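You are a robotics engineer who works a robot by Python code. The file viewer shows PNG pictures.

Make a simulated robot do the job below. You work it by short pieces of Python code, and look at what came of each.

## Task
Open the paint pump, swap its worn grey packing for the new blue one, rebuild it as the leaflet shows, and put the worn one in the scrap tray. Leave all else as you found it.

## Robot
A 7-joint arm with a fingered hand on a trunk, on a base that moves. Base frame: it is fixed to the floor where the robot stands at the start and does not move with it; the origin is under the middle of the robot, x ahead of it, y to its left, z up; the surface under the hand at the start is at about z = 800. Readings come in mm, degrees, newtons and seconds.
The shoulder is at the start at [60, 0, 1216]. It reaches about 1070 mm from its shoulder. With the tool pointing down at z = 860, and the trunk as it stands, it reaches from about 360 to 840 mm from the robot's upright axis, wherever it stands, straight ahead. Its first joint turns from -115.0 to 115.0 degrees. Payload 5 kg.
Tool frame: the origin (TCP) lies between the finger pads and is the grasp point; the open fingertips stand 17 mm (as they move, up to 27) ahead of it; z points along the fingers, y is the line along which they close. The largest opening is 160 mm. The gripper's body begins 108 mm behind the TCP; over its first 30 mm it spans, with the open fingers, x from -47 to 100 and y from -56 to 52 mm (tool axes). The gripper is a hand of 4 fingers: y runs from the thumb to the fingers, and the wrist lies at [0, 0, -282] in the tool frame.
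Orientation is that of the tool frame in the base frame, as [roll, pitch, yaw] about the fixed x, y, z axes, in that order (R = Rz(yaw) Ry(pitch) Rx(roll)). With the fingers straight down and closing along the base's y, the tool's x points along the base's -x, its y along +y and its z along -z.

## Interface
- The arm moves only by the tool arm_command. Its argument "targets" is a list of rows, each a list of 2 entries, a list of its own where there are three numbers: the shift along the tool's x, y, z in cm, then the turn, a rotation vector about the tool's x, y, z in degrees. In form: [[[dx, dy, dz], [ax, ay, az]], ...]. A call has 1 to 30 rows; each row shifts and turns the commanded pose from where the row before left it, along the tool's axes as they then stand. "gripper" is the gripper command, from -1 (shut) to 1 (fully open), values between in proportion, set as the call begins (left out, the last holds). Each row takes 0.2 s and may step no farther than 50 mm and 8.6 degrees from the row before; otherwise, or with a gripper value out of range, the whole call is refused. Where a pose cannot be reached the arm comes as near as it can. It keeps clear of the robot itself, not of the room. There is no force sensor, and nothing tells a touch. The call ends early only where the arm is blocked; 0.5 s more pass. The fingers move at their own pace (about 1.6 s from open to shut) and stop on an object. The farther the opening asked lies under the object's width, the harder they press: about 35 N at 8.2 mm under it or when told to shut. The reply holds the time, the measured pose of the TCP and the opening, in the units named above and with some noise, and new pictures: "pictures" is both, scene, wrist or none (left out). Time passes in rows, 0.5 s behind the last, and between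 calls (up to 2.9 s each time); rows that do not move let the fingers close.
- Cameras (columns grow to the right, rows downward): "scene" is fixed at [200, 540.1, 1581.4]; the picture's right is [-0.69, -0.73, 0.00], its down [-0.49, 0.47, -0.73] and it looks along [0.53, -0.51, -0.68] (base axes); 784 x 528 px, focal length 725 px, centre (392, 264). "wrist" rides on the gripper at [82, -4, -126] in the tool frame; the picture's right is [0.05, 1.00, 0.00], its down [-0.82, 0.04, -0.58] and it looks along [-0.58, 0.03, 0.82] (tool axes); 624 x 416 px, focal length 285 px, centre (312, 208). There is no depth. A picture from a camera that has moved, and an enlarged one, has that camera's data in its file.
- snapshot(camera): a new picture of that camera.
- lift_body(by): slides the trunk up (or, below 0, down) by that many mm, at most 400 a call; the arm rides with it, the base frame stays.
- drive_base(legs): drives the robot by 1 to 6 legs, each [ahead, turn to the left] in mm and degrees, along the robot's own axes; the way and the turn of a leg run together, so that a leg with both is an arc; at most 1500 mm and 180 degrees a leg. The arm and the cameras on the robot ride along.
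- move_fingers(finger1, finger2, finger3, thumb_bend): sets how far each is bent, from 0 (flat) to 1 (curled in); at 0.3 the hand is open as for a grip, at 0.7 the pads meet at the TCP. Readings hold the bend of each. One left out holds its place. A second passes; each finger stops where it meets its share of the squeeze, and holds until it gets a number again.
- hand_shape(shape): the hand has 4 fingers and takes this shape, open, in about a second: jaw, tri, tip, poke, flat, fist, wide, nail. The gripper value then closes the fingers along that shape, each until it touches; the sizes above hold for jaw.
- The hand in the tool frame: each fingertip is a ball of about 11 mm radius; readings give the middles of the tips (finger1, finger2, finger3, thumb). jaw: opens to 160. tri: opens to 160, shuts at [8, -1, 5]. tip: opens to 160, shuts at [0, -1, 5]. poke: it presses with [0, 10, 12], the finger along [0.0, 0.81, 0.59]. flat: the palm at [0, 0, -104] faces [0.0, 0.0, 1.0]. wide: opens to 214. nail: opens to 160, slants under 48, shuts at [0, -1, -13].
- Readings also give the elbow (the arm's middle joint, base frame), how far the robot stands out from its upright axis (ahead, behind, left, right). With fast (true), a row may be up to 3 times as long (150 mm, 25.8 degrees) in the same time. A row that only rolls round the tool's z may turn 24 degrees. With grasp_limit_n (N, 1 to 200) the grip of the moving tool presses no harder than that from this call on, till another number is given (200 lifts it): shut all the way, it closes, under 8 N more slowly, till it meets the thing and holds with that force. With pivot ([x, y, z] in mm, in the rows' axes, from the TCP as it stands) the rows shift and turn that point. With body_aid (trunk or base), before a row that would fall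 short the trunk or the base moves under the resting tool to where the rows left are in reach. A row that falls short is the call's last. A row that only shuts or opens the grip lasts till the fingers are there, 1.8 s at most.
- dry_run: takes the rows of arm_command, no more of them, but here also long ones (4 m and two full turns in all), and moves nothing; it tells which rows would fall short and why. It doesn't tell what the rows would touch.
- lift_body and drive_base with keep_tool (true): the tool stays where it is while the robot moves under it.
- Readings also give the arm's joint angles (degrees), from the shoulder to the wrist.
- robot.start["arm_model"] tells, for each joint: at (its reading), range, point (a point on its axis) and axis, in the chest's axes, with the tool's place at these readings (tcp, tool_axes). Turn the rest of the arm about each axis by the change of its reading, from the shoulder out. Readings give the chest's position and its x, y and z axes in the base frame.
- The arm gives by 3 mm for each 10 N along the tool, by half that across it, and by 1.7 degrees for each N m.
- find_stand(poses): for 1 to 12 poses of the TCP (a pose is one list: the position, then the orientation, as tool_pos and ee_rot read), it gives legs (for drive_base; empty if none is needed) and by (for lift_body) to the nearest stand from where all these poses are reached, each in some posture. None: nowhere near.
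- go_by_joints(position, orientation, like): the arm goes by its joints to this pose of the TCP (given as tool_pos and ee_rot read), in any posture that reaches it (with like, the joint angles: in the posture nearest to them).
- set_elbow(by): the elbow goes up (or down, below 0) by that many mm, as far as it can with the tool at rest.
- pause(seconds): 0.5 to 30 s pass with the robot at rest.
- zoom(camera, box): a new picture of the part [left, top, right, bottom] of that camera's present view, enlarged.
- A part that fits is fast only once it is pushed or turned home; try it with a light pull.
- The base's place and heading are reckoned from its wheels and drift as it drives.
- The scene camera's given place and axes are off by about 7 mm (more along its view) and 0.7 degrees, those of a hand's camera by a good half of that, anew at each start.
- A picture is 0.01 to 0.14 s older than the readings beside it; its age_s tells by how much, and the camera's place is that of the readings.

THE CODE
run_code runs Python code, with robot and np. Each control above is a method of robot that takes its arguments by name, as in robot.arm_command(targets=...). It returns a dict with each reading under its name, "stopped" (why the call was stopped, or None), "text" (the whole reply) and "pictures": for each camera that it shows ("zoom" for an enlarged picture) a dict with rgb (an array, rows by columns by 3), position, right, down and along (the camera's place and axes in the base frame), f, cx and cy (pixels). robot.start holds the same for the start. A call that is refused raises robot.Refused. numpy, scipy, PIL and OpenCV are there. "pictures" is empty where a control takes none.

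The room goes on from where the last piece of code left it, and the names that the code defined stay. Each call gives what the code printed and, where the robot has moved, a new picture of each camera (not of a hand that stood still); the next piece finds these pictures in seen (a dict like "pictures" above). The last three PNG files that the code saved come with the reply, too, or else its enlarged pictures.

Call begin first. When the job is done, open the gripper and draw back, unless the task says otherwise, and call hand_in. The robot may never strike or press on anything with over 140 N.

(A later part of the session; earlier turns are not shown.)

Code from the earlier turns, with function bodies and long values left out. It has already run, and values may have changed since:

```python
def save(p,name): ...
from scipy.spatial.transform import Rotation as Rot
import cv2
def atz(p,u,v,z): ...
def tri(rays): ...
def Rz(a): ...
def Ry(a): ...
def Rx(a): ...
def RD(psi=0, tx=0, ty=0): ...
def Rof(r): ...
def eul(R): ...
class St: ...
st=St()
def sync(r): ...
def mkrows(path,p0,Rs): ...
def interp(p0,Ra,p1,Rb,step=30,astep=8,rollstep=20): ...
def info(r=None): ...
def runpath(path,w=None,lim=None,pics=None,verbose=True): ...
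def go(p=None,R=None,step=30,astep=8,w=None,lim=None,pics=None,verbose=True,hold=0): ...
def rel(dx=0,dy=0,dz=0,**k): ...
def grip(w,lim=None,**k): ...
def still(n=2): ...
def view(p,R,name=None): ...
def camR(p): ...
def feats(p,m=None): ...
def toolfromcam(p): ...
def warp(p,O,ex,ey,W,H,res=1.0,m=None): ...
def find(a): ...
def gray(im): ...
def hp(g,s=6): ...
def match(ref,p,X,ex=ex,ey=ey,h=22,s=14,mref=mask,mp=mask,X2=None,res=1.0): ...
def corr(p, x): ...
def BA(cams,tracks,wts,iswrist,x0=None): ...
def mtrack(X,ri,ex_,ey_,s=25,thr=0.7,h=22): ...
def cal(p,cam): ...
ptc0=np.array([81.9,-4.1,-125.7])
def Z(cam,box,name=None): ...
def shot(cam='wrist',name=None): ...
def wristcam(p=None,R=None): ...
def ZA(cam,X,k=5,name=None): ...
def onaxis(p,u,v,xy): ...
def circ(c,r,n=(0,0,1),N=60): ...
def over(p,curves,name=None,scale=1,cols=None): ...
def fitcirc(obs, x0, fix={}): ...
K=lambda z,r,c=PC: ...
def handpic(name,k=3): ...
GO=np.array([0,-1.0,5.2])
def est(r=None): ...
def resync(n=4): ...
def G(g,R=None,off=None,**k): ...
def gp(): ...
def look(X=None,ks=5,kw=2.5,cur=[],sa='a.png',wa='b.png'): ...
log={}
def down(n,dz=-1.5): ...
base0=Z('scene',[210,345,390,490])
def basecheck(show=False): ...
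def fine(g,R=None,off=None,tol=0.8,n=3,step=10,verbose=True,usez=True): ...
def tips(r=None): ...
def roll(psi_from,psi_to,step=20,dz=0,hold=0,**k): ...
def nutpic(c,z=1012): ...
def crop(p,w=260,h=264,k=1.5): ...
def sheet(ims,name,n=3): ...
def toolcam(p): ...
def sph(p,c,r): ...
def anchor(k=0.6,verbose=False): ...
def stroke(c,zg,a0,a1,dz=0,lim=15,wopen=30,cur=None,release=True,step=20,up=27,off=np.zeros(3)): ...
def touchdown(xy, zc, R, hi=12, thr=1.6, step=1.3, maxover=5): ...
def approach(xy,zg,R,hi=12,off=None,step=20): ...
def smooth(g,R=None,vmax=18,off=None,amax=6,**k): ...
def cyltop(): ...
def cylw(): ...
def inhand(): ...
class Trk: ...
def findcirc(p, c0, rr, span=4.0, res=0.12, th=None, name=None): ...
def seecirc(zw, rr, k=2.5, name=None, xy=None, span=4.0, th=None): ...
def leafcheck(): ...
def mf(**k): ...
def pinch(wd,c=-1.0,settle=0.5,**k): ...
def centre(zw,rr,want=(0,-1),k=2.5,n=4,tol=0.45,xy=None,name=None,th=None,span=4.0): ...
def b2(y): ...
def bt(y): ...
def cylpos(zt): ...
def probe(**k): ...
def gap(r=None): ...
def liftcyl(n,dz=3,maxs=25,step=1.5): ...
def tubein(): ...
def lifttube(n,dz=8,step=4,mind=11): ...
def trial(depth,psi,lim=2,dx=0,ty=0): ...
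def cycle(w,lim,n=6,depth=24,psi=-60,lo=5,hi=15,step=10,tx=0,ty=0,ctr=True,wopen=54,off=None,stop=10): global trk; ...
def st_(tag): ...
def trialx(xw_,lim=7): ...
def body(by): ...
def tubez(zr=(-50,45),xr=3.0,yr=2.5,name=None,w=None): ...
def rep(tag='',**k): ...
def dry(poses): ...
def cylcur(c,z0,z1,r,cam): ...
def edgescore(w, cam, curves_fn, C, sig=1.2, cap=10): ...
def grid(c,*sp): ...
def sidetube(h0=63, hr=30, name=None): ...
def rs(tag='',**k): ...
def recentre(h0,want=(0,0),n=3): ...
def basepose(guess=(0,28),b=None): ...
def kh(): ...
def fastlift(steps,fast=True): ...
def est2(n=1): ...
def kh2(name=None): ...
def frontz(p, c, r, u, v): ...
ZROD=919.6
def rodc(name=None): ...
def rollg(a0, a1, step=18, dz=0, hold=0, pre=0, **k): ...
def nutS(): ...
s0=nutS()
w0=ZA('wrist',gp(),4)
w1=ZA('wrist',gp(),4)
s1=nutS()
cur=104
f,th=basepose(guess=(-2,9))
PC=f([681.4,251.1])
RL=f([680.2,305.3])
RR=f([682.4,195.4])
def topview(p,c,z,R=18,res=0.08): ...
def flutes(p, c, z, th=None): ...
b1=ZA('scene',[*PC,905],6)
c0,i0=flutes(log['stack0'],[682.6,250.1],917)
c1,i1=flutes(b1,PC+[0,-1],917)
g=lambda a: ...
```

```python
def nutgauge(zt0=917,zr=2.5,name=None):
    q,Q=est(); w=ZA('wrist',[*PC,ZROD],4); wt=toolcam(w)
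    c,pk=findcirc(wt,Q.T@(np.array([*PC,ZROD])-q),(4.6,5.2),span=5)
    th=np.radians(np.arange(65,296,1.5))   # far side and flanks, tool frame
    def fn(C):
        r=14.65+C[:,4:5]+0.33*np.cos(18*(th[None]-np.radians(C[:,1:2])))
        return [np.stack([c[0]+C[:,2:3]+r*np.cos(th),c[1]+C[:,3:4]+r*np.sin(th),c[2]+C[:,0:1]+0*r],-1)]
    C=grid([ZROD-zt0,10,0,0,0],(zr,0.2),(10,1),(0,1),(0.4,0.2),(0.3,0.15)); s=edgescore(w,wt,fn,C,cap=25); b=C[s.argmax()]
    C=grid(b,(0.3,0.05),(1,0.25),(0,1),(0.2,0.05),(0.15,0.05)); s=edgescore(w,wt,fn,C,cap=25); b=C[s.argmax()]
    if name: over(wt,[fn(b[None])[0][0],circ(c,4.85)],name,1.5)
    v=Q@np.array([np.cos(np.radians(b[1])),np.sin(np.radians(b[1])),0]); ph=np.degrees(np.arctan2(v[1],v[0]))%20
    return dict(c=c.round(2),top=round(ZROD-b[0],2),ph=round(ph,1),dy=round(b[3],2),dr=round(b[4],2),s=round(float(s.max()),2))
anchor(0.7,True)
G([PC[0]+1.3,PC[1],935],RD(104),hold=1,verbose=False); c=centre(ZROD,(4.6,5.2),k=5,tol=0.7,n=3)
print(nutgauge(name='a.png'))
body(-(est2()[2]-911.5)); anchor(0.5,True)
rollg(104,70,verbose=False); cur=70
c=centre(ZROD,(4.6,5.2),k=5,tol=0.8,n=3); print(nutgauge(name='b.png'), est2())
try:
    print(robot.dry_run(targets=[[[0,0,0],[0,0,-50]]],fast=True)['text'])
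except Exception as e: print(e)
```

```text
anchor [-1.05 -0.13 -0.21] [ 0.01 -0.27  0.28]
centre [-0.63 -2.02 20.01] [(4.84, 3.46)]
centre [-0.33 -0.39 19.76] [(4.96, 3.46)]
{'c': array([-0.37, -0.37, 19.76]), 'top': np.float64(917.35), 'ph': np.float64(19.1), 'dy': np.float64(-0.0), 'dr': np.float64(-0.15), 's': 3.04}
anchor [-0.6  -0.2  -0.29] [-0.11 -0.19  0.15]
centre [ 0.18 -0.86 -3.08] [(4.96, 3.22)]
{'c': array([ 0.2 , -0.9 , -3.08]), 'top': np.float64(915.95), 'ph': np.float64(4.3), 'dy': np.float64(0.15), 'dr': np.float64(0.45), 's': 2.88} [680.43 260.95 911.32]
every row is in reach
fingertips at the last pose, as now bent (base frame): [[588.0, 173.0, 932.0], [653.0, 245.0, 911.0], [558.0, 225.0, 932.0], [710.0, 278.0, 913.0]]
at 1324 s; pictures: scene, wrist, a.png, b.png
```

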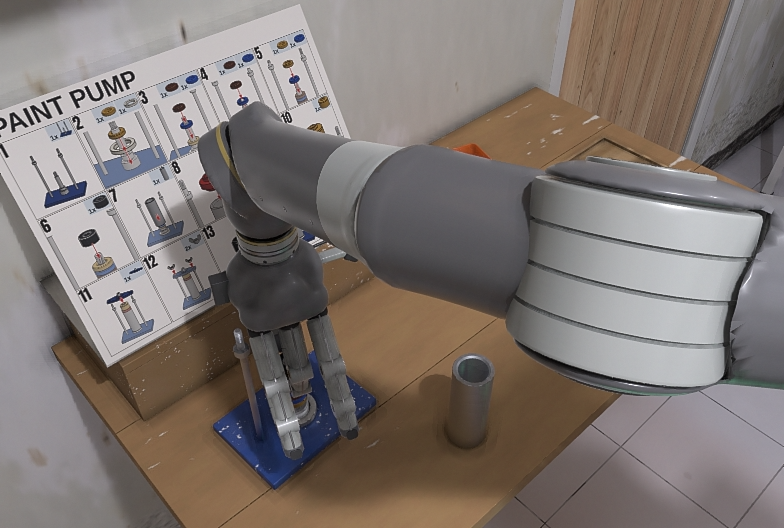

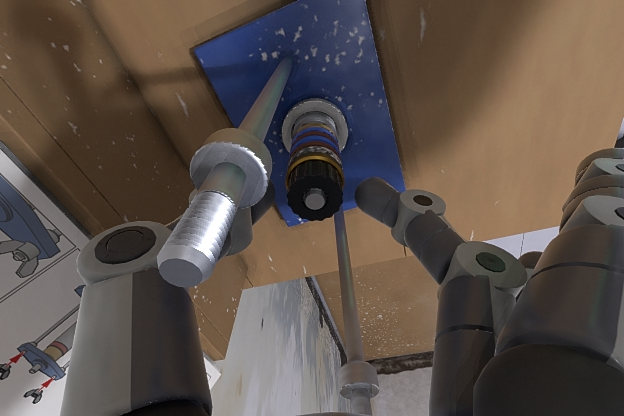

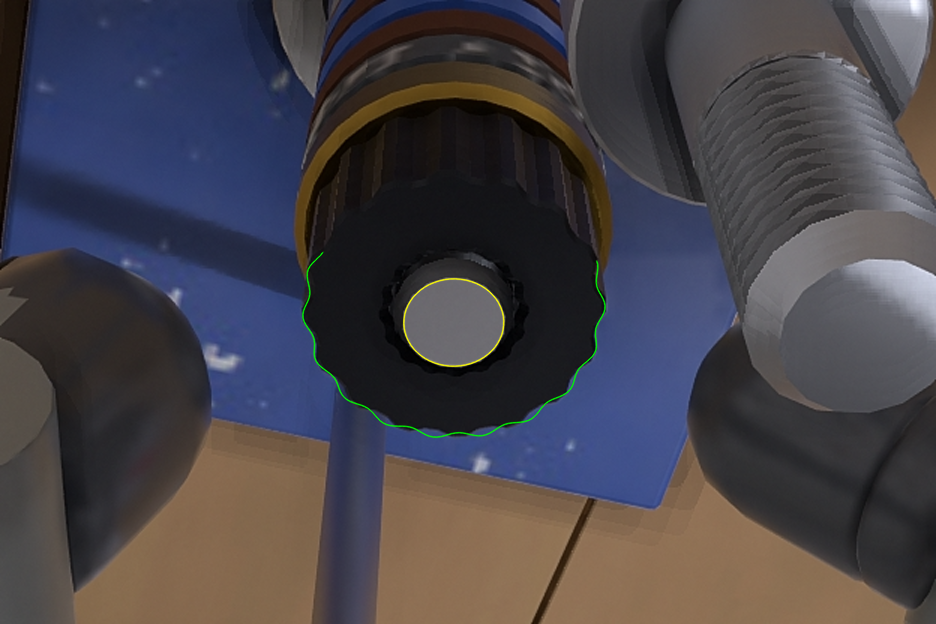

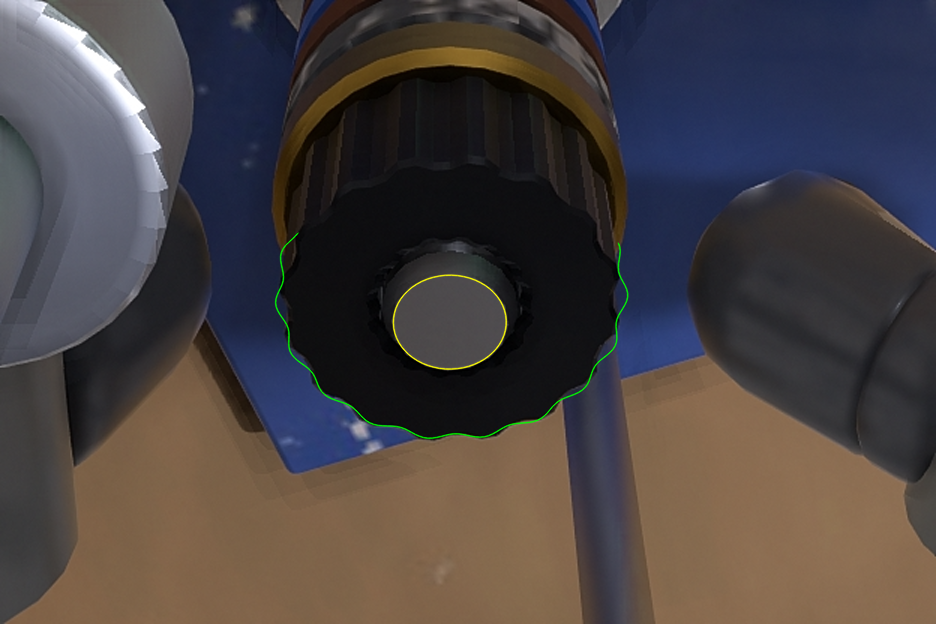

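```python
def nutedge(zt0=917):
    q,Q=est(); w=ZA('wrist',[*PC,ZROD],4); wt=toolcam(w)
    c,pk=findcirc(wt,Q.T@(np.array([*PC,ZROD])-q),(4.6,5.2),span=5)
    th=np.radians(np.arange(100,261,1.)); rs_=np.arange(12.5,17.5,0.04)
    P=np.stack([c[0]+np.outer(np.cos(th),rs_),c[1]+np.outer(np.sin(th),rs_),np.full((len(th),len(rs_)),c[2]+ZROD-zt0)],-1)
    d=P-wt['position']; a=d@wt['along']; U=(wt['cx']+wt['f']*(d@wt['right'])/a-0.5).astype(np.float32); V=(wt['cy']+wt['f']*(d@wt['down'])/a-0.5).astype(np.float32)
    f=cv2.GaussianBlur(w['rgb'].astype(np.float32),(0,0),1.0).max(2); I=cv2.remap(f,U,V,cv2.INTER_LINEAR)
    L=np.log(I+10); g=np.gradient(L,axis=1); r=rs_[g.argmax(1)]
    return th,r,g.max(1),c,Q,w
th,r,gm,c,Q,w=nutedge()
for N in range(15,24):
    A=np.c_[np.ones_like(th),np.cos(th),np.sin(th),np.cos(N*th),np.sin(N*th)]; x,*_=np.linalg.lstsq(A,r,rcond=None); print(N,x.round(2),(A@x-r).std().round(3))
```

```text
15 [14.37  0.09  0.05 -0.02 -0.31] 0.187
16 [14.37  0.1   0.06  0.03  0.4 ] 0.07
17 [14.38  0.1   0.02 -0.03 -0.24] 0.234
18 [14.37  0.1   0.02  0.01  0.02] 0.29
19 [14.37  0.1   0.02  0.01  0.08] 0.284
20 [14.37  0.1   0.02 -0.02 -0.03] 0.289
21 [14.37  0.09  0.03  0.01 -0.04] 0.289
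22 [14.37  0.1   0.02  0.    0.03] 0.289
23 [14.37  0.09  0.03 -0.01  0.03] 0.289
at 1324 s; pictures: 2180_zoom.png
```

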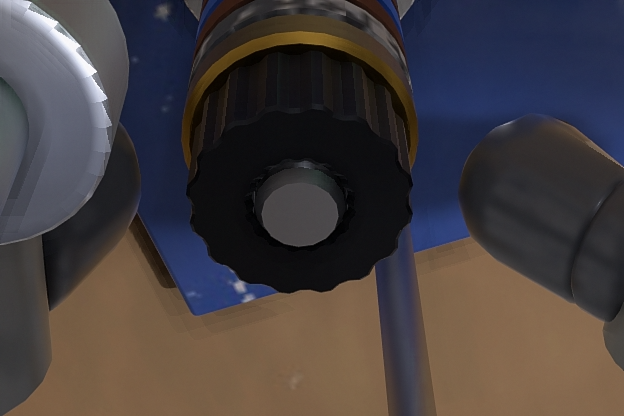

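```python
def nutgauge(zt0=None):
    zt0=zt0 or st.nt
    for it in range(1):
        th,r,gm,c,Q,w=nutedge(zt0)
        A=np.c_[np.cos(th),np.sin(th),np.cos(16*th),np.sin(16*th)]; y=r-14.37; k=np.ones(len(y),bool)
        for j in range(3):
            x,*_=np.linalg.lstsq(A[k],y[k],rcond=None); e=A@x-y; k=np.abs(e)<max(0.2,2.5*e[k].std())
    zc=c[2]+ZROD-zt0-ptc0[2]; dz=-(x[0]-0.1)*zc/(ptc0[0]+14.4*0.8)
    a=np.arctan2(x[3],x[2])/16; v=Q@np.array([np.cos(a),np.sin(a),0]); ph=np.degrees(np.arctan2(v[1],v[0]))%22.5
    st.nt=zt0+dz; st.nc=c; st.nw=w
    return 'c %s top %.2f ph %.1f amp %.2f res %.2f n %d'%(c.round(1),st.nt,ph,np.hypot(x[2],x[3]),e[k].std(),k.sum())
st.nt=917
def rollf(a0,a1,n=1,dz=0,w=None,lim=None,pre=0):
    # pure rolls about the tool's z (plus rise), fast
    rows=[[[0,0,0],[0,0,0]]]*pre+[[[0,0,float(-dz/10/n)],[0,0,float(-(a1-a0)/n)]]]*n; kw={}
    if w is not None: kw['gripper']=float(w/80-1)
    if lim is not None: kw['grasp_limit_n']=lim
    r=robot.arm_command(targets=rows,fast=abs(a1-a0)/n>24 or (dz!=0 and abs(a1-a0)/n>8.5),**kw); st.r=r
    if r['stopped']: print('STOP',r['stopped']); sync(r); raise RuntimeError
    st.p=st.p+st.R@np.array([0,0,-dz]); st.R=st.R@Rz(-(a1-a0)); return r
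def lag(): return (np.array(st.r['tool_pos'])-st.p).round(1), Rot.from_matrix(Rof(st.r)@st.R.T).as_rotvec(degrees=True)[2].round(1)
print(nutgauge()); print(nutgauge())
grip(16,lim=16,hold=3); print(gap(),nutgauge())
rollf(70,104,n=1); cur=104; print(gap(),lag(),st.r['fingertips']); w1=ZA('wrist',gp(),4,'a.png')
grip(42,hold=1); print(nutgauge())
```

```text
c [ 0.2 -0.9 -3.1] top 917.01 ph 19.4 amp 0.40 res 0.07 n 161
c [ 0.2 -0.9 -3.1] top 917.02 ph 19.4 amp 0.40 res 0.07 n 161
t1326 pos [680.3, 261.9, 916.7] err [-0.38  0.59 -0.69] rerr [ 0.08  0.12 -0.04] w 25.3 tips [-0.7, 21.5, 5.4] [-0.3, -25.4, 4.1] 
23.9 c [ 0.5 -0.9 -3.3] top 917.04 ph 19.5 amp 0.38 res 0.07 n 145
Traceback (most recent call last):
  File "code136", line 25, in <module>
    rollf(70,104,n=1); cur=104; print(gap(),lag(),st.r['fingertips']); w1=ZA('wrist',gp(),4,'a.png')
    ~~~~~^^^^^^^^^^^^
  File "code136", line 19, in rollf
    r=robot.arm_command(targets=rows,fast=abs(a1-a0)/n>24 or (dz!=0 and abs(a1-a0)/n>8.5),**kw); st.r=r
Refused: row 1 steps farther than a row can; nothing moved
at 1326 s; pictures: scene, wrist, 2182_zoom.png, 2184_zoom.png, 2187_zoom.png
```

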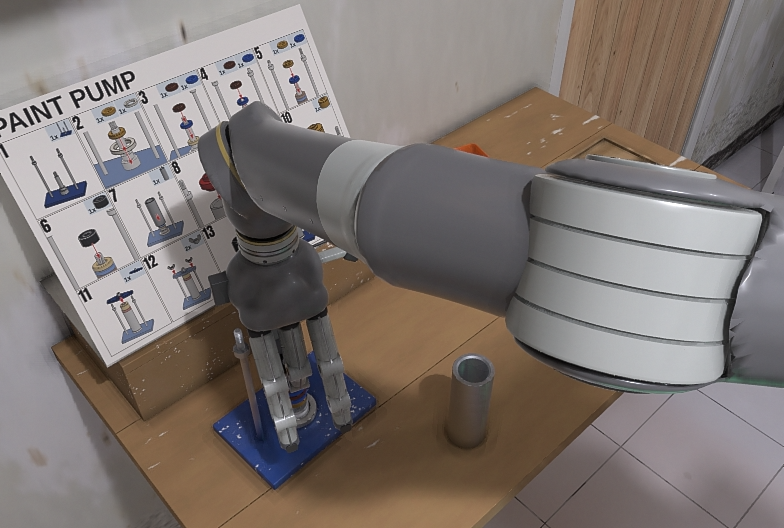

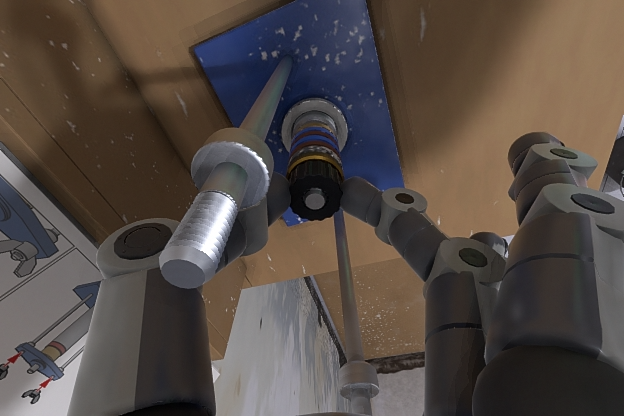

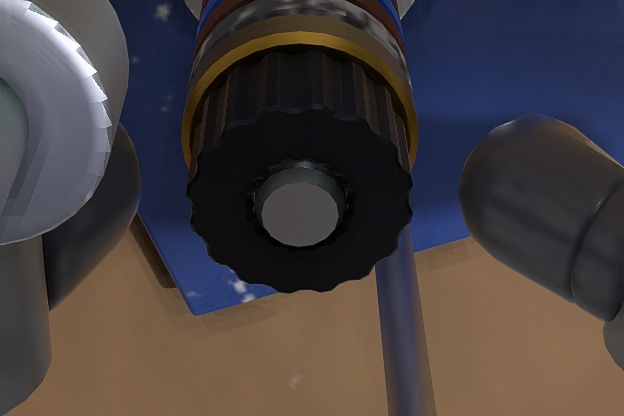

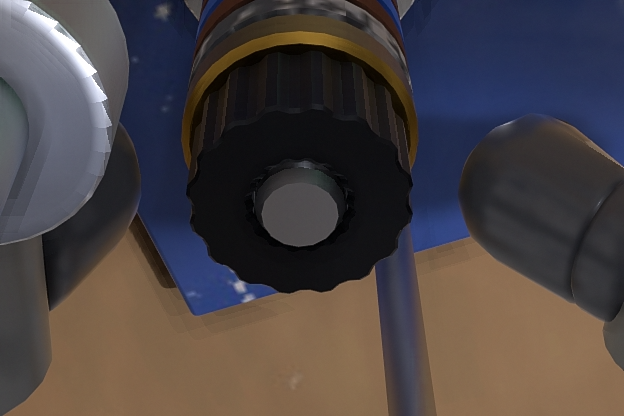

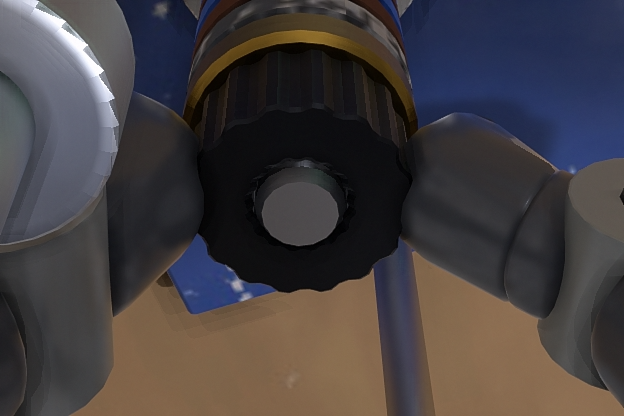

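```python
cur=70
for i in range(2):
    rollf(cur,cur+12,n=1); cur+=12; print(cur,gap(),lag(),nutgauge(),st.r['fingertips'][1],st.r['fingertips'][3])
    if abs(st.nc[0])>3: break
save(st.nw,'a.png')
```

```text
82 23.9 (array([-0.3,  2.4, -0.4]), np.float64(-0.0)) c [ 1.8 -1.2 -3. ] top 917.01 ph 19.6 amp 0.42 res 0.11 n 135 [-0.7, 21.5, 5.4] [-0.3, -25.4, 4.1]
94 22.4 (array([-0.8,  0.7, -1.2]), np.float64(-0.1)) c [ 1.3 -1.1 -3.4] top 917.54 ph 6.6 amp 0.38 res 0.94 n 156 [-0.7, 21.5, 5.4] [0.1, -23.9, 4.9]
at 1327 s; pictures: scene, wrist, a.png
```

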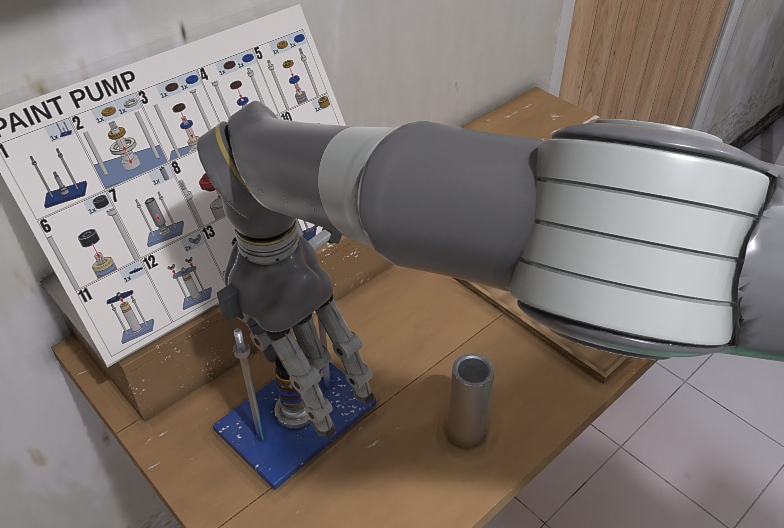

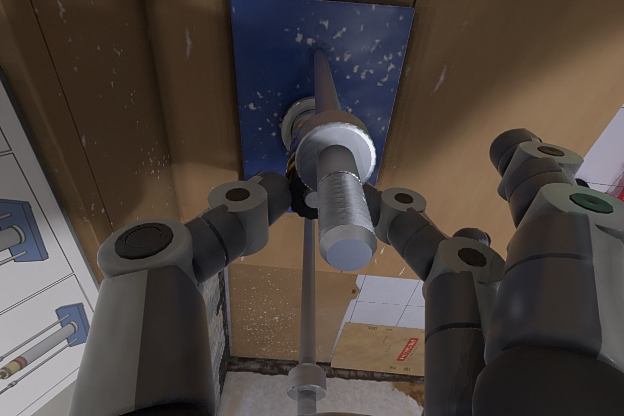

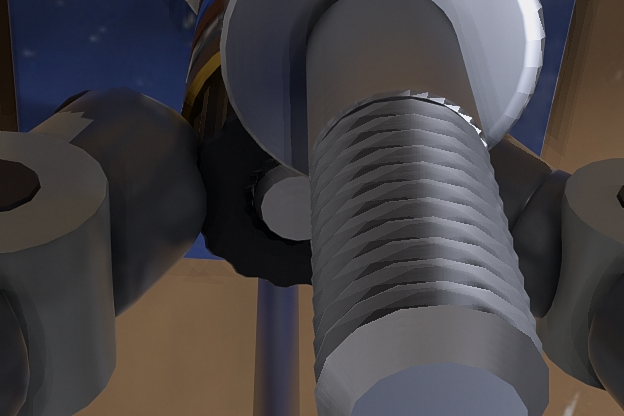

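```python
st.nt=917.0
rollf(cur,cur+14,n=1); cur+=14; print(cur,gap(),lag(),nutgauge(),st.r['fingertips'][1],st.r['fingertips'][3])
save(st.nw,'a.png')
```

```text
108 22.4 (array([ 0.5, -0. , -2.5]), np.float64(-0.7)) c [ 0.9 -0.6 -4.1] top 916.92 ph 19.6 amp 0.38 res 0.07 n 146 [-0.7, 21.5, 5.4] [0.1, -23.9, 4.9]
at 1328 s; pictures: scene, wrist, a.png
```

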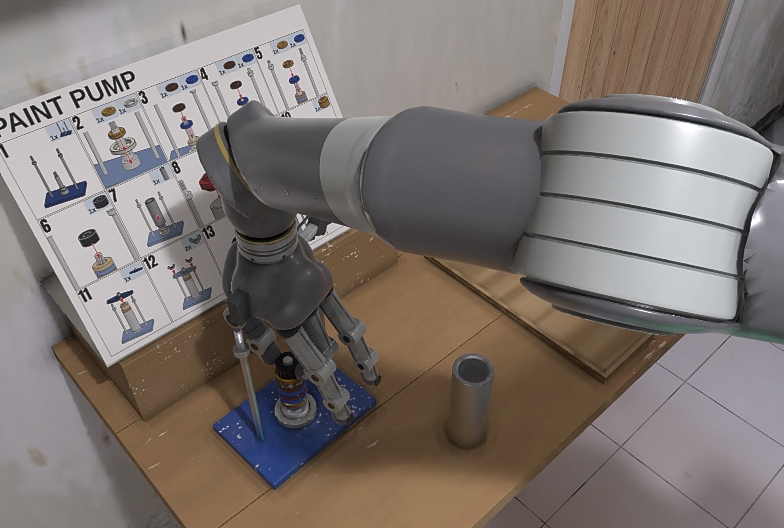

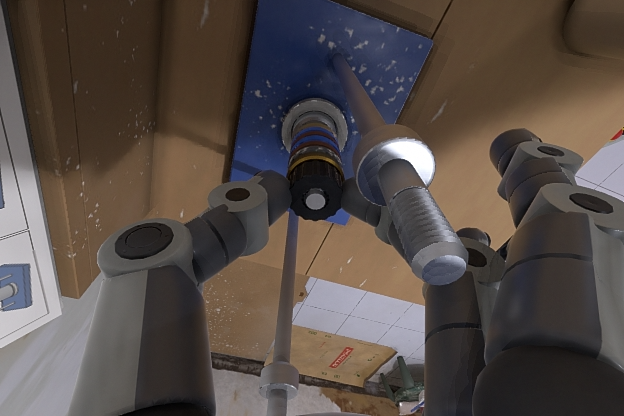

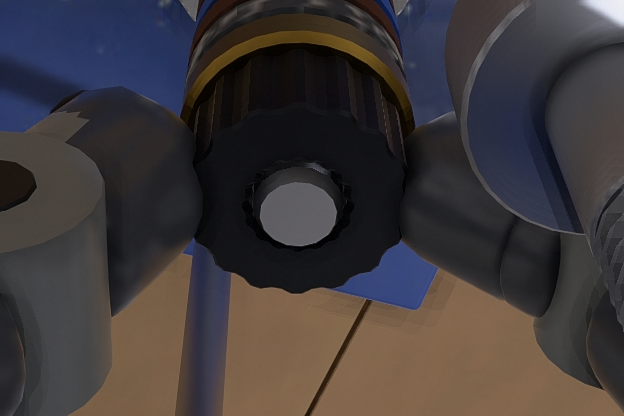

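```python
def trystroke(lim,wf,a0=66,steps=(15,),stop=3.5):
    global cur
    grip(42,verbose=False); 
    n=int(np.ceil(abs(cur-a0)/24)); 
    if n: rollf(cur,a0,n=n)
    cur=a0; anchor(0.4)
    c=centre(ZROD,(4.6,5.2),k=5,tol=0.9,n=3); print('open',nutgauge(917),est2())
    grip(wf,lim=lim,hold=4,verbose=False); print('closed',gap(),st.r['width'],lag(),nutgauge(917))
    for d in steps:
        rollf(cur,cur+d,n=int(np.ceil(abs(d)/24))); cur+=d; print(cur,gap(),lag(),nutgauge(917),st.r['fingertips'][1],st.r['fingertips'][3])
        if abs(st.nc[0])>stop: break
    save(st.nw,'a.png')
trystroke(23,12)
```

```text
centre [ 1.02 -1.52 -4.27] [(4.84, 3.21)]
centre [ 0.68 -0.21 -3.69] [(4.96, 3.2)]
open c [ 0.7 -0.3 -3.7] top 916.95 ph 19.7 amp 0.39 res 0.07 n 159 [681.94 259.99 910.71]
closed 23.2 26.3 (array([ 0.9,  0.6, -1.3]), np.float64(0.2)) c [ 0.4 -0.6 -4.2] top 917.00 ph 19.7 amp 0.40 res 0.07 n 144
81 23.2 (array([ 0. , -2.3, -1.4]), np.float64(-0.1)) c [-2.8 -0.5 -4. ] top 916.89 ph 20.0 amp 0.39 res 0.10 n 138 [0.4, 22.7, 6.2] [0.5, -23.5, 2.7]
at 1333 s; pictures: scene, wrist, a.png
```

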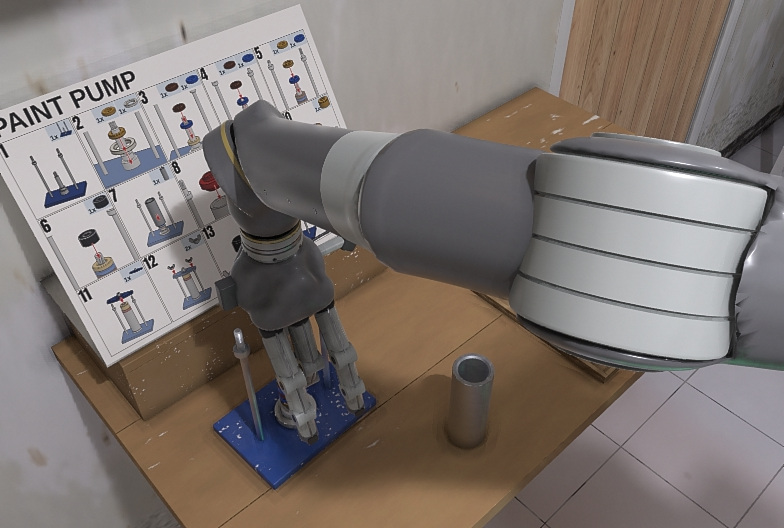

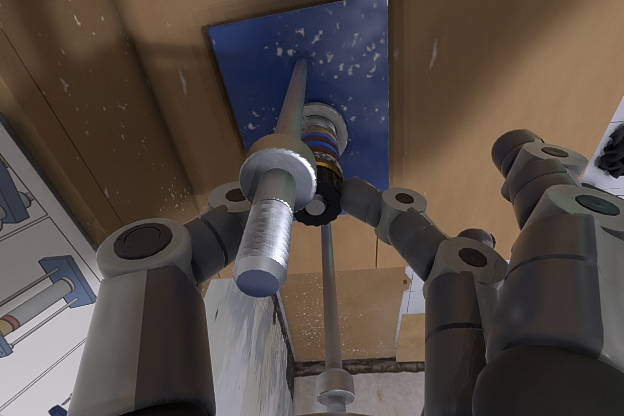

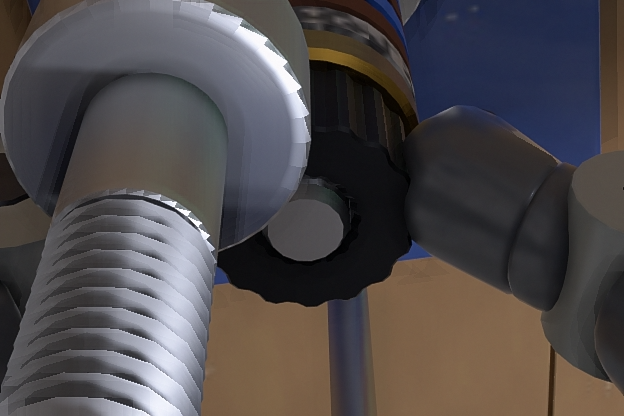

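```python
grip(42,verbose=False); rollf(cur,93,n=1); cur=93
body(45)
r=robot.hand_shape(shape='tri'); st.r=r; print(r['fingertips'])
for w in (60,40,30,22,14,0):
    grip(w,lim=10,hold=4,verbose=False); print(w,st.r['width'],st.r['fingertips'])
grip(40,hold=3,verbose=False)
```

```text
[[29.3, 90.6, 6.4], [-0.2, 88.2, 5.8], [-29.8, 125.2, -14.6], [0.1, -87.3, 6.1]]
60 60.5 [[30.5, 39.8, 6.5], [-0.8, 39.9, 6.5], [-29.8, 121.7, -11.8], [-0.1, -42.9, 4.0]]
40 41.9 [[30.1, 31.1, 5.8], [0.1, 31.0, 6.3], [-30.2, 125.3, -15.4], [0.0, -32.3, 3.1]]
30 30.9 [[30.2, 26.0, 6.5], [0.2, 25.7, 5.2], [-30.3, 123.0, -11.8], [-0.5, -26.4, 4.4]]
22 21.9 [[30.0, 22.5, 6.4], [0.9, 22.0, 6.0], [-29.7, 124.8, -15.0], [0.3, -23.7, 4.2]]
14 14.1 [[29.6, 17.8, 6.2], [-0.8, 17.4, 6.0], [-29.9, 122.6, -12.5], [0.1, -19.9, 3.8]]
0 0.1 [[29.8, 0.3, 3.6], [0.3, 8.5, 7.6], [-29.9, 104.2, 0.8], [-0.3, -9.2, 2.9]]
at 1352 s; pictures: scene, wrist
```

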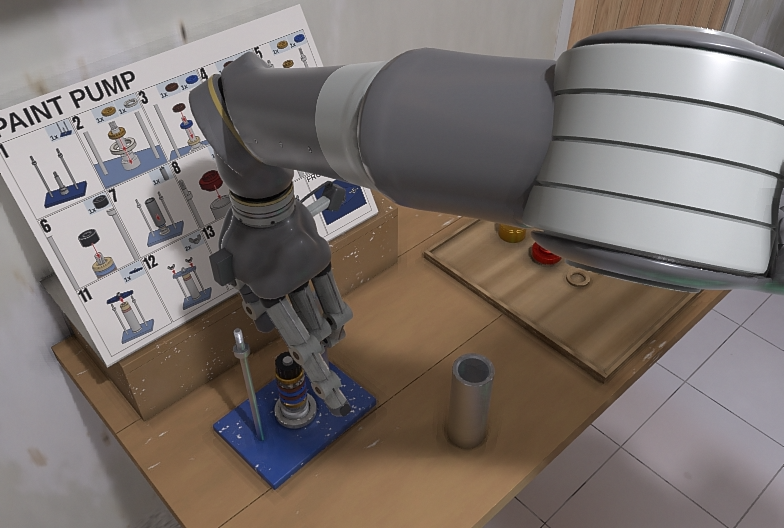

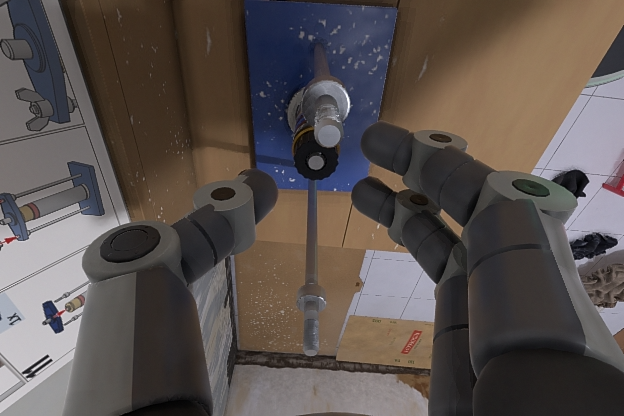

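```python
st.r=robot.hand_shape(shape='tip'); grip(42,lim=35,hold=4,verbose=False)
rollf(93,70,n=1); cur=70
body(-(est2()[2]-910.5)); anchor(0.5)
c=centre(ZROD,(4.6,5.2),k=5,tol=0.8,n=3); print('open',nutgauge(917),est2())
grip(8,lim=35,hold=8,verbose=False); print('closed',gap(),st.r['width'],lag(),nutgauge(917),st.r['fingertips'])
st.r=robot.pause(seconds=1.5); print('closed',gap(),st.r['width'],lag(),nutgauge(917))
if abs(st.nc[0])<2.5:
    rollf(cur,cur+12,n=1); cur+=12; print(cur,gap(),lag(),nutgauge(917),st.r['fingertips'][1],st.r['fingertips'][3])
save(st.nw,'a.png')
```

```text
centre [-0.17  0.12 -3.93] [(4.96, 3.17)]
centre [-0.69 -0.08 -4.86] [(4.96, 3.17)]
centre [ 0.57 -1.16 -5.61] [(4.96, 3.18)]
open c [ 0.6 -1.1 -5.6] top 916.89 ph 19.8 amp 0.40 res 0.06 n 161 [680.48 260.94 908.79]
closed 22.8 24.1 (array([ 0.9, -0.1,  0.3]), np.float64(-0.2)) c [-0.  -0.4 -5.2] top 916.97 ph 19.9 amp 0.38 res 0.07 n 147 [[30.3, 95.7, 3.5], [0.2, 22.2, 5.5], [-29.9, 95.6, 4.7], [-0.2, -23.6, 3.1]]
closed 22.8 24.1 (array([ 0.9, -0.1,  0.3]), np.float64(-0.2)) c [-0.  -0.4 -5.2] top 916.96 ph 19.9 amp 0.38 res 0.07 n 148
82 13.1 (array([3.2, 4.6, 1.6]), np.float64(0.3)) c [ 5.7 -0.8 -2.8] top 916.32 ph 4.1 amp 0.19 res 0.94 n 158 [-0.1, 17.0, 5.1] [-0.1, -19.1, 1.5]
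at 1364 s; pictures: scene, wrist, a.png
```

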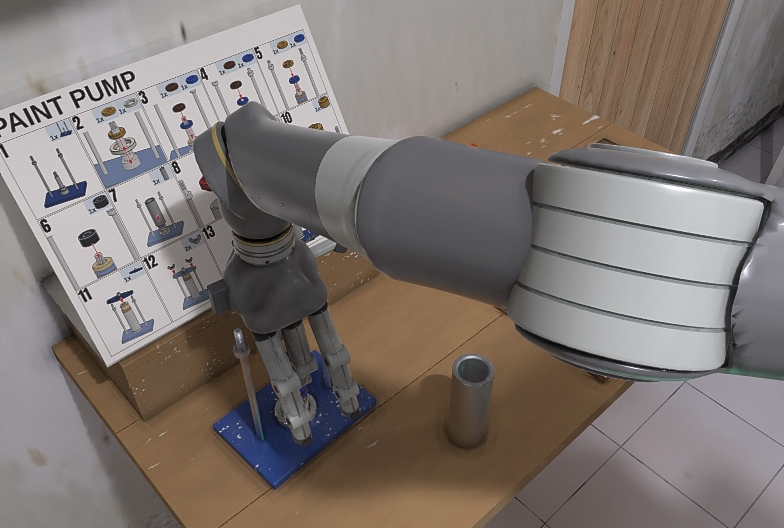

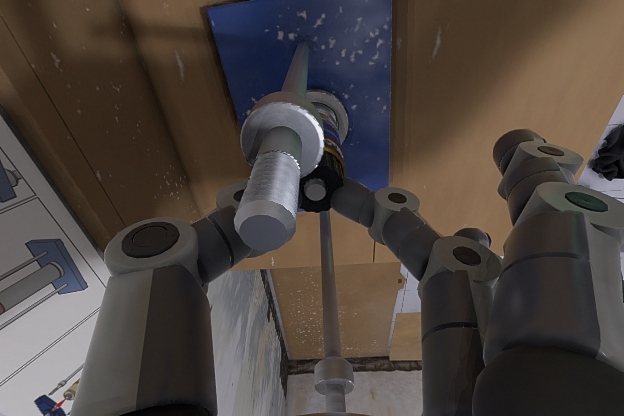

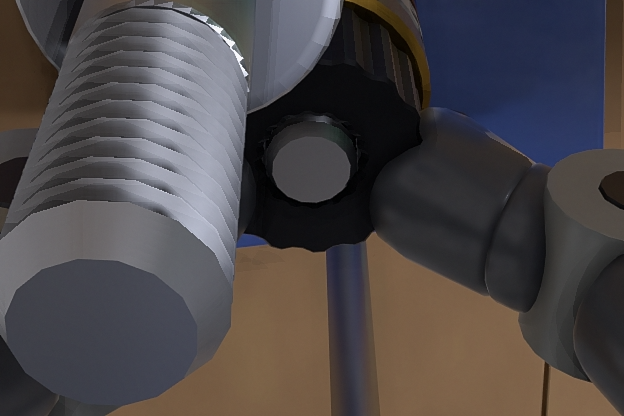

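```python
grip(42,verbose=False); rollf(cur,70,n=1); cur=70
print(nutgauge(917),lag()); save(st.nw,'a.png')
body(40); rollf(70,106,n=2); cur=106
f,th=basepose(guess=(-2,9)); print(nutgauge(917))
```

```text
c [-1.  -4.4 -5.2] top 917.15 ph 11.3 amp 0.18 res 1.47 n 161 (array([-0. , -0.5, -0. ]), np.float64(-0.0))
2 [[2.9, 2.5], [-10.7, -2.1]]
turn -3.18 PC [673.96 251.29] RL [675.78 305.48] RR [671.87 195.62]
c [ 5.3  2.3 35.4] top 916.85 ph 10.6 amp 0.38 res 1.58 n 161
at 1368 s; pictures: scene, wrist, a.png
```

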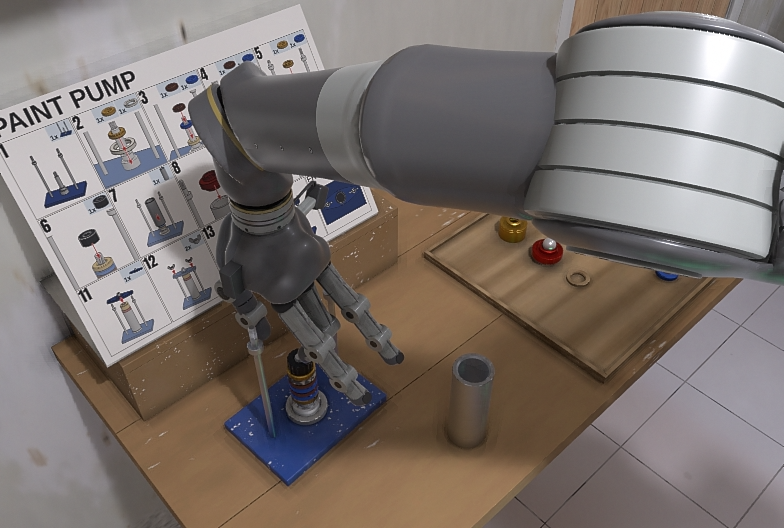

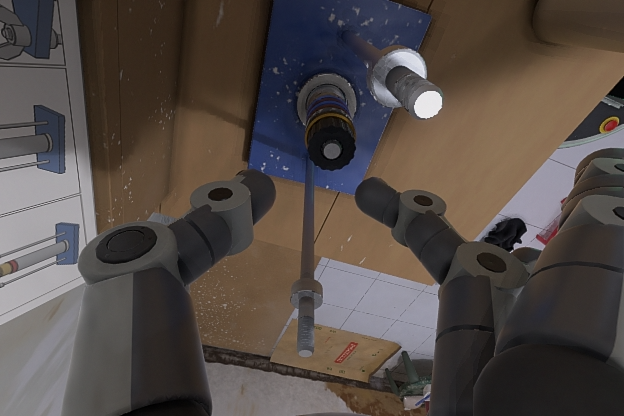

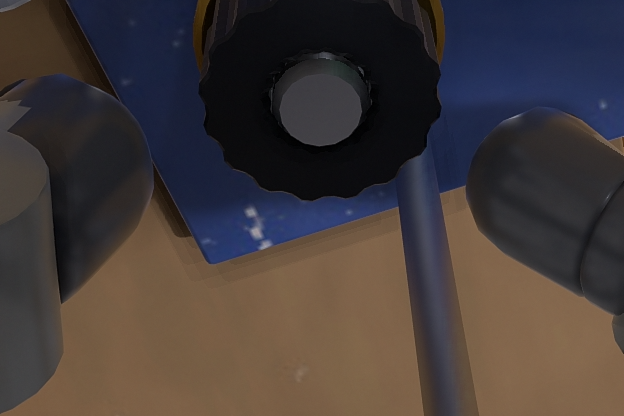

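```python
def findpump(name=None):
    global PC,RL,RR,YAW
    b=Z('scene',[195,335,405,505]); A=[];B=[]
    for X in ([645,190,817.8],[640,312,817.8],[718,318,817.8],[650,215,817.8],[642,285,817.8],[655,315,817.8]):
        X=np.array(X); g=PC-[681.4,251.1]; m=match(base0,b,X,mref=None,mp=None,res=0.4,h=32,s=55,X2=X+[*g,0])
        if m is not None and m[1]>0.6: A.append(X[:2]); B.append(atz(b,*m[0],817.8)[:2])
    A=np.array(A);B=np.array(B)
    for it in range(3):
        a=A-A.mean(0);bb=B-B.mean(0); th=np.arctan2((a[:,0]*bb[:,1]-a[:,1]*bb[:,0]).sum(),(a*bb).sum()); Q=np.array([[np.cos(th),-np.sin(th)],[np.sin(th),np.cos(th)]])
        e=np.linalg.norm(a@Q.T-bb,axis=1)
        if e.max()<0.6 or len(A)<=2: break
        k=np.arange(len(A))!=e.argmax(); A=A[k];B=B[k]
    f=lambda p:Q@(np.array(p)-A.mean(0))+B.mean(0)
    print('pump: n',len(A),'res %.2f'%e.max(),'turn %.2f'%np.degrees(th),'PC',f([681.4,251.1]))
    if len(A)>=2 and e.max()<0.6: PC=f([681.4,251.1]); RL=f([680.2,305.3]); RR=f([682.4,195.4]); YAW=1.1+np.degrees(th)
    if name: save(b,name)
findpump('b.png'); print(nutgauge(917)); save(st.nw,'a.png')
```

```text
pump: n 4 res 0.59 turn 3.25 PC [674.43 247.41]
c [11.7  9.  35.4] top 917.16 ph 21.6 amp 0.40 res 0.07 n 161
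at 1368 s; pictures: b.png, a.png
```

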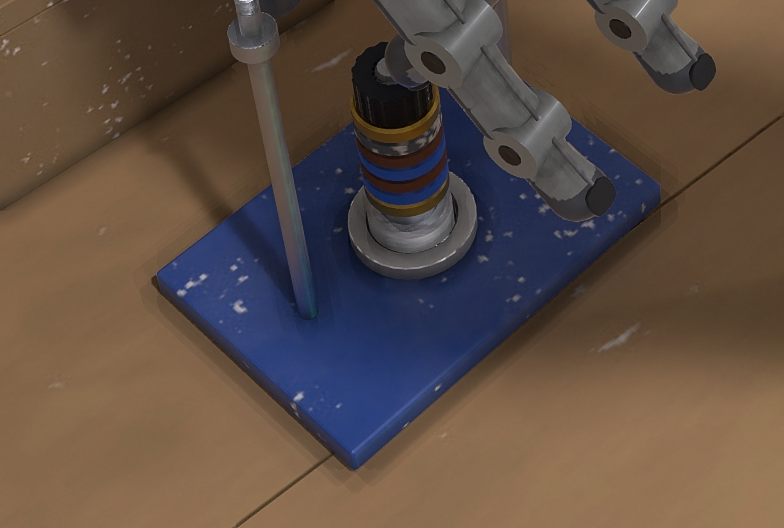

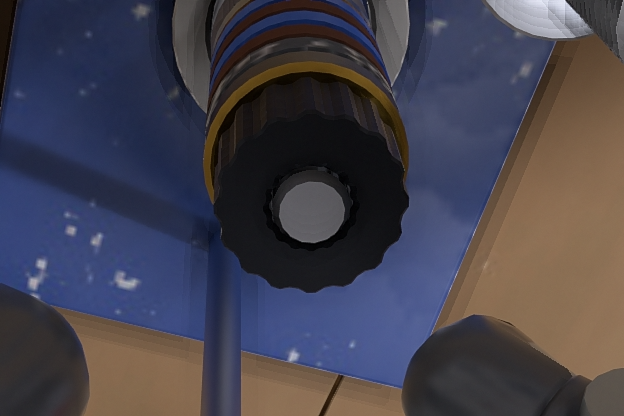

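```python
anchor(0.6); PSI0=90+YAW
rollg(cur,PSI0+16,verbose=False); cur=PSI0+16
G([PC[0]+1,PC[1],935],hold=1,verbose=False); c=centre(ZROD,(4.6,5.2),k=5,tol=0.8,n=3)
body(-(est2()[2]-914)); anchor(0.4); c=centre(ZROD,(4.6,5.2),k=5,tol=0.8,n=3); print(nutgauge(917),est2())
grip(16,lim=16,hold=4,verbose=False); print('closed',gap(),nutgauge(917))
def rodtool(z):
    w=Z('wrist',[262,165,366,235]); c,pk=findcirc(toolcam(w),[st.nc[0],st.nc[1],z],(4.6,5.2),span=5); return c
zf=st.nc[2]; c0=rodtool(zf); tot=0
for i in range(6):
    body(-2); tot+=2; c=rodtool(zf); dz=-(c[0]-c0[0])*(zf-ptc0[2])/ptc0[0]; print(tot,'hand moved %.1f'%dz,'dy %.1f'%(c[1]-c0[1]),gap(),lag())
    if dz>4 or gap()<20: break
body(tot)
grip(42,verbose=False)
```

```text
centre [-0.35  0.13 22.55] [(4.84, 3.46)]
centre [-0.06 -0.76 20.23] [(4.84, 3.46)]
centre [ 1.04 -0.67  0.1 ] [(4.84, 3.46)]
centre [ 0.66 -1.19 -0.49] [(4.84, 3.46)]
c [ 0.6 -1.2 -0.5] top 916.98 ph 21.8 amp 0.39 res 0.06 n 161 [675.52 248.36 913.91]
closed 18.3 c [-0.4 -0.8  3.5] top 916.82 ph 21.3 amp 0.56 res 0.40 n 141
2 hand moved 0.3 dy 0.1 19.4 (array([2.1, 0.8, 5.9]), np.float64(-0.2))
at 1376 s; pictures: scene, wrist, 2292_zoom.png, 2293_zoom.png, 2295_zoom.png
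```

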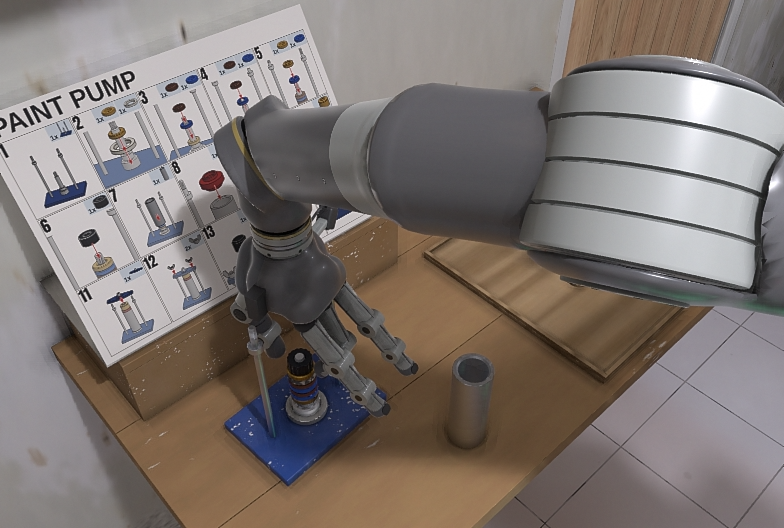

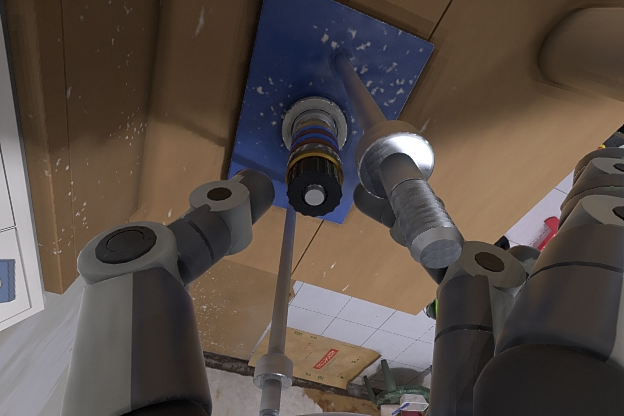

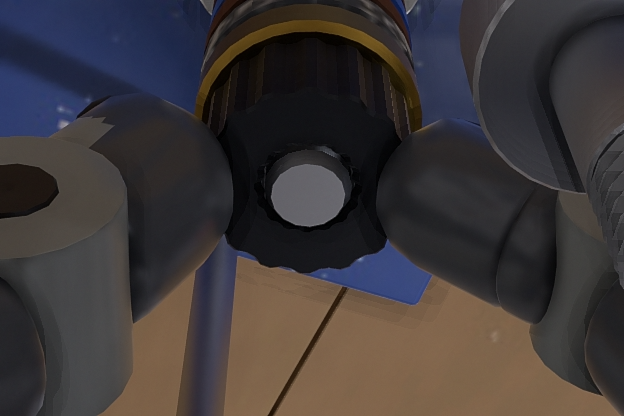

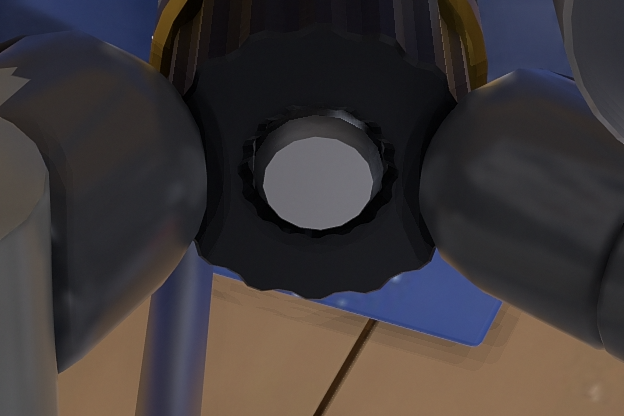

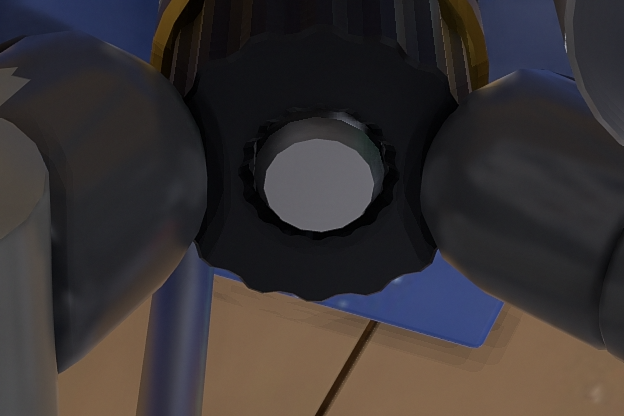

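```python
body(-(est2()[2]-910)); anchor(0.4); c=centre(ZROD,(4.6,5.2),k=5,tol=0.8,n=3); print(nutgauge(917),est2())
zf=st.nc[2]; c0=rodtool(zf)
def hm():
    c=rodtool(zf); return -(c[0]-c0[0])*(zf-ptc0[2])/ptc0[0], c[1]-c0[1]
grip(16,lim=16,hold=4,verbose=False); print('closed',gap(),np.round(hm(),1),lag())
tot=0
for by in (2,2,2,2,-4,-4,-2,-2,-2,-2):
    body(by); tot+=by; dz,dy=hm(); print('trunk',tot,'hand up %.1f'%(-dz),'dy %.1f'%dy,gap(),lag(),st.r['fingertips'][1][2],st.r['fingertips'][3][2])
    if abs(dz)>4 or gap()<19.5: break
grip(42,verbose=False); body(-tot)
```

```text
centre [ 0.77 -0.99 -3.65] [(4.96, 3.46)]
c [ 0.8 -1.  -3.6] top 917.12 ph 21.7 amp 0.40 res 0.06 n 161 [676.37 248.04 910.76]
closed 23.5 [0.9 0.2] (array([0. , 1.1, 0.3]), np.float64(-0.2))
trunk 2 hand up -0.9 dy 0.1 23.5 (array([ 0. ,  0.9, -1.4]), np.float64(-0.2)) 5.2 4.7
trunk 4 hand up 0.0 dy 0.0 23.0 (array([ 0.3,  1.8, -3.5]), np.float64(-0.2)) 6.2 4.7
trunk 6 hand up 0.5 dy 0.2 23.0 (array([ 1.2,  2.2, -3.3]), np.float64(-0.3)) 6.2 4.7
trunk 8 hand up 1.9 dy 0.1 23.0 (array([ 0.7,  0.6, -5.3]), np.float64(-0.3)) 6.2 4.7
trunk 4 hand up 1.5 dy 0.2 23.0 (array([ 0.2,  0.7, -2.3]), np.float64(-0.3)) 6.2 4.7
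trunk 0 hand up 0.7 dy 0.2 23.0 (array([0. , 0.4, 1.3]), np.float64(-0.3)) 6.2 4.7
trunk -2 hand up 0.0 dy 0.3 23.3 (array([0.2, 1.4, 2.7]), np.float64(-0.3)) 4.5 4.7
trunk -4 hand up -0.3 dy 0.3 23.3 (array([0.2, 1.5, 4.4]), np.float64(-0.3)) 4.5 4.7
trunk -6 hand up -0.7 dy 0.3 23.0 (array([-0.4,  0.1,  6. ]), np.float64(-0.3)) 4.5 4.2
trunk -8 hand up -1.2 dy 0.5 22.3 (array([-0.2,  0.2,  7.6]), np.float64(-0.3)) 4.5 3.4
at 1386 s; pictures: scene, wrist, 2325_zoom.png, 2327_zoom.png, 2329_zoom.png
```

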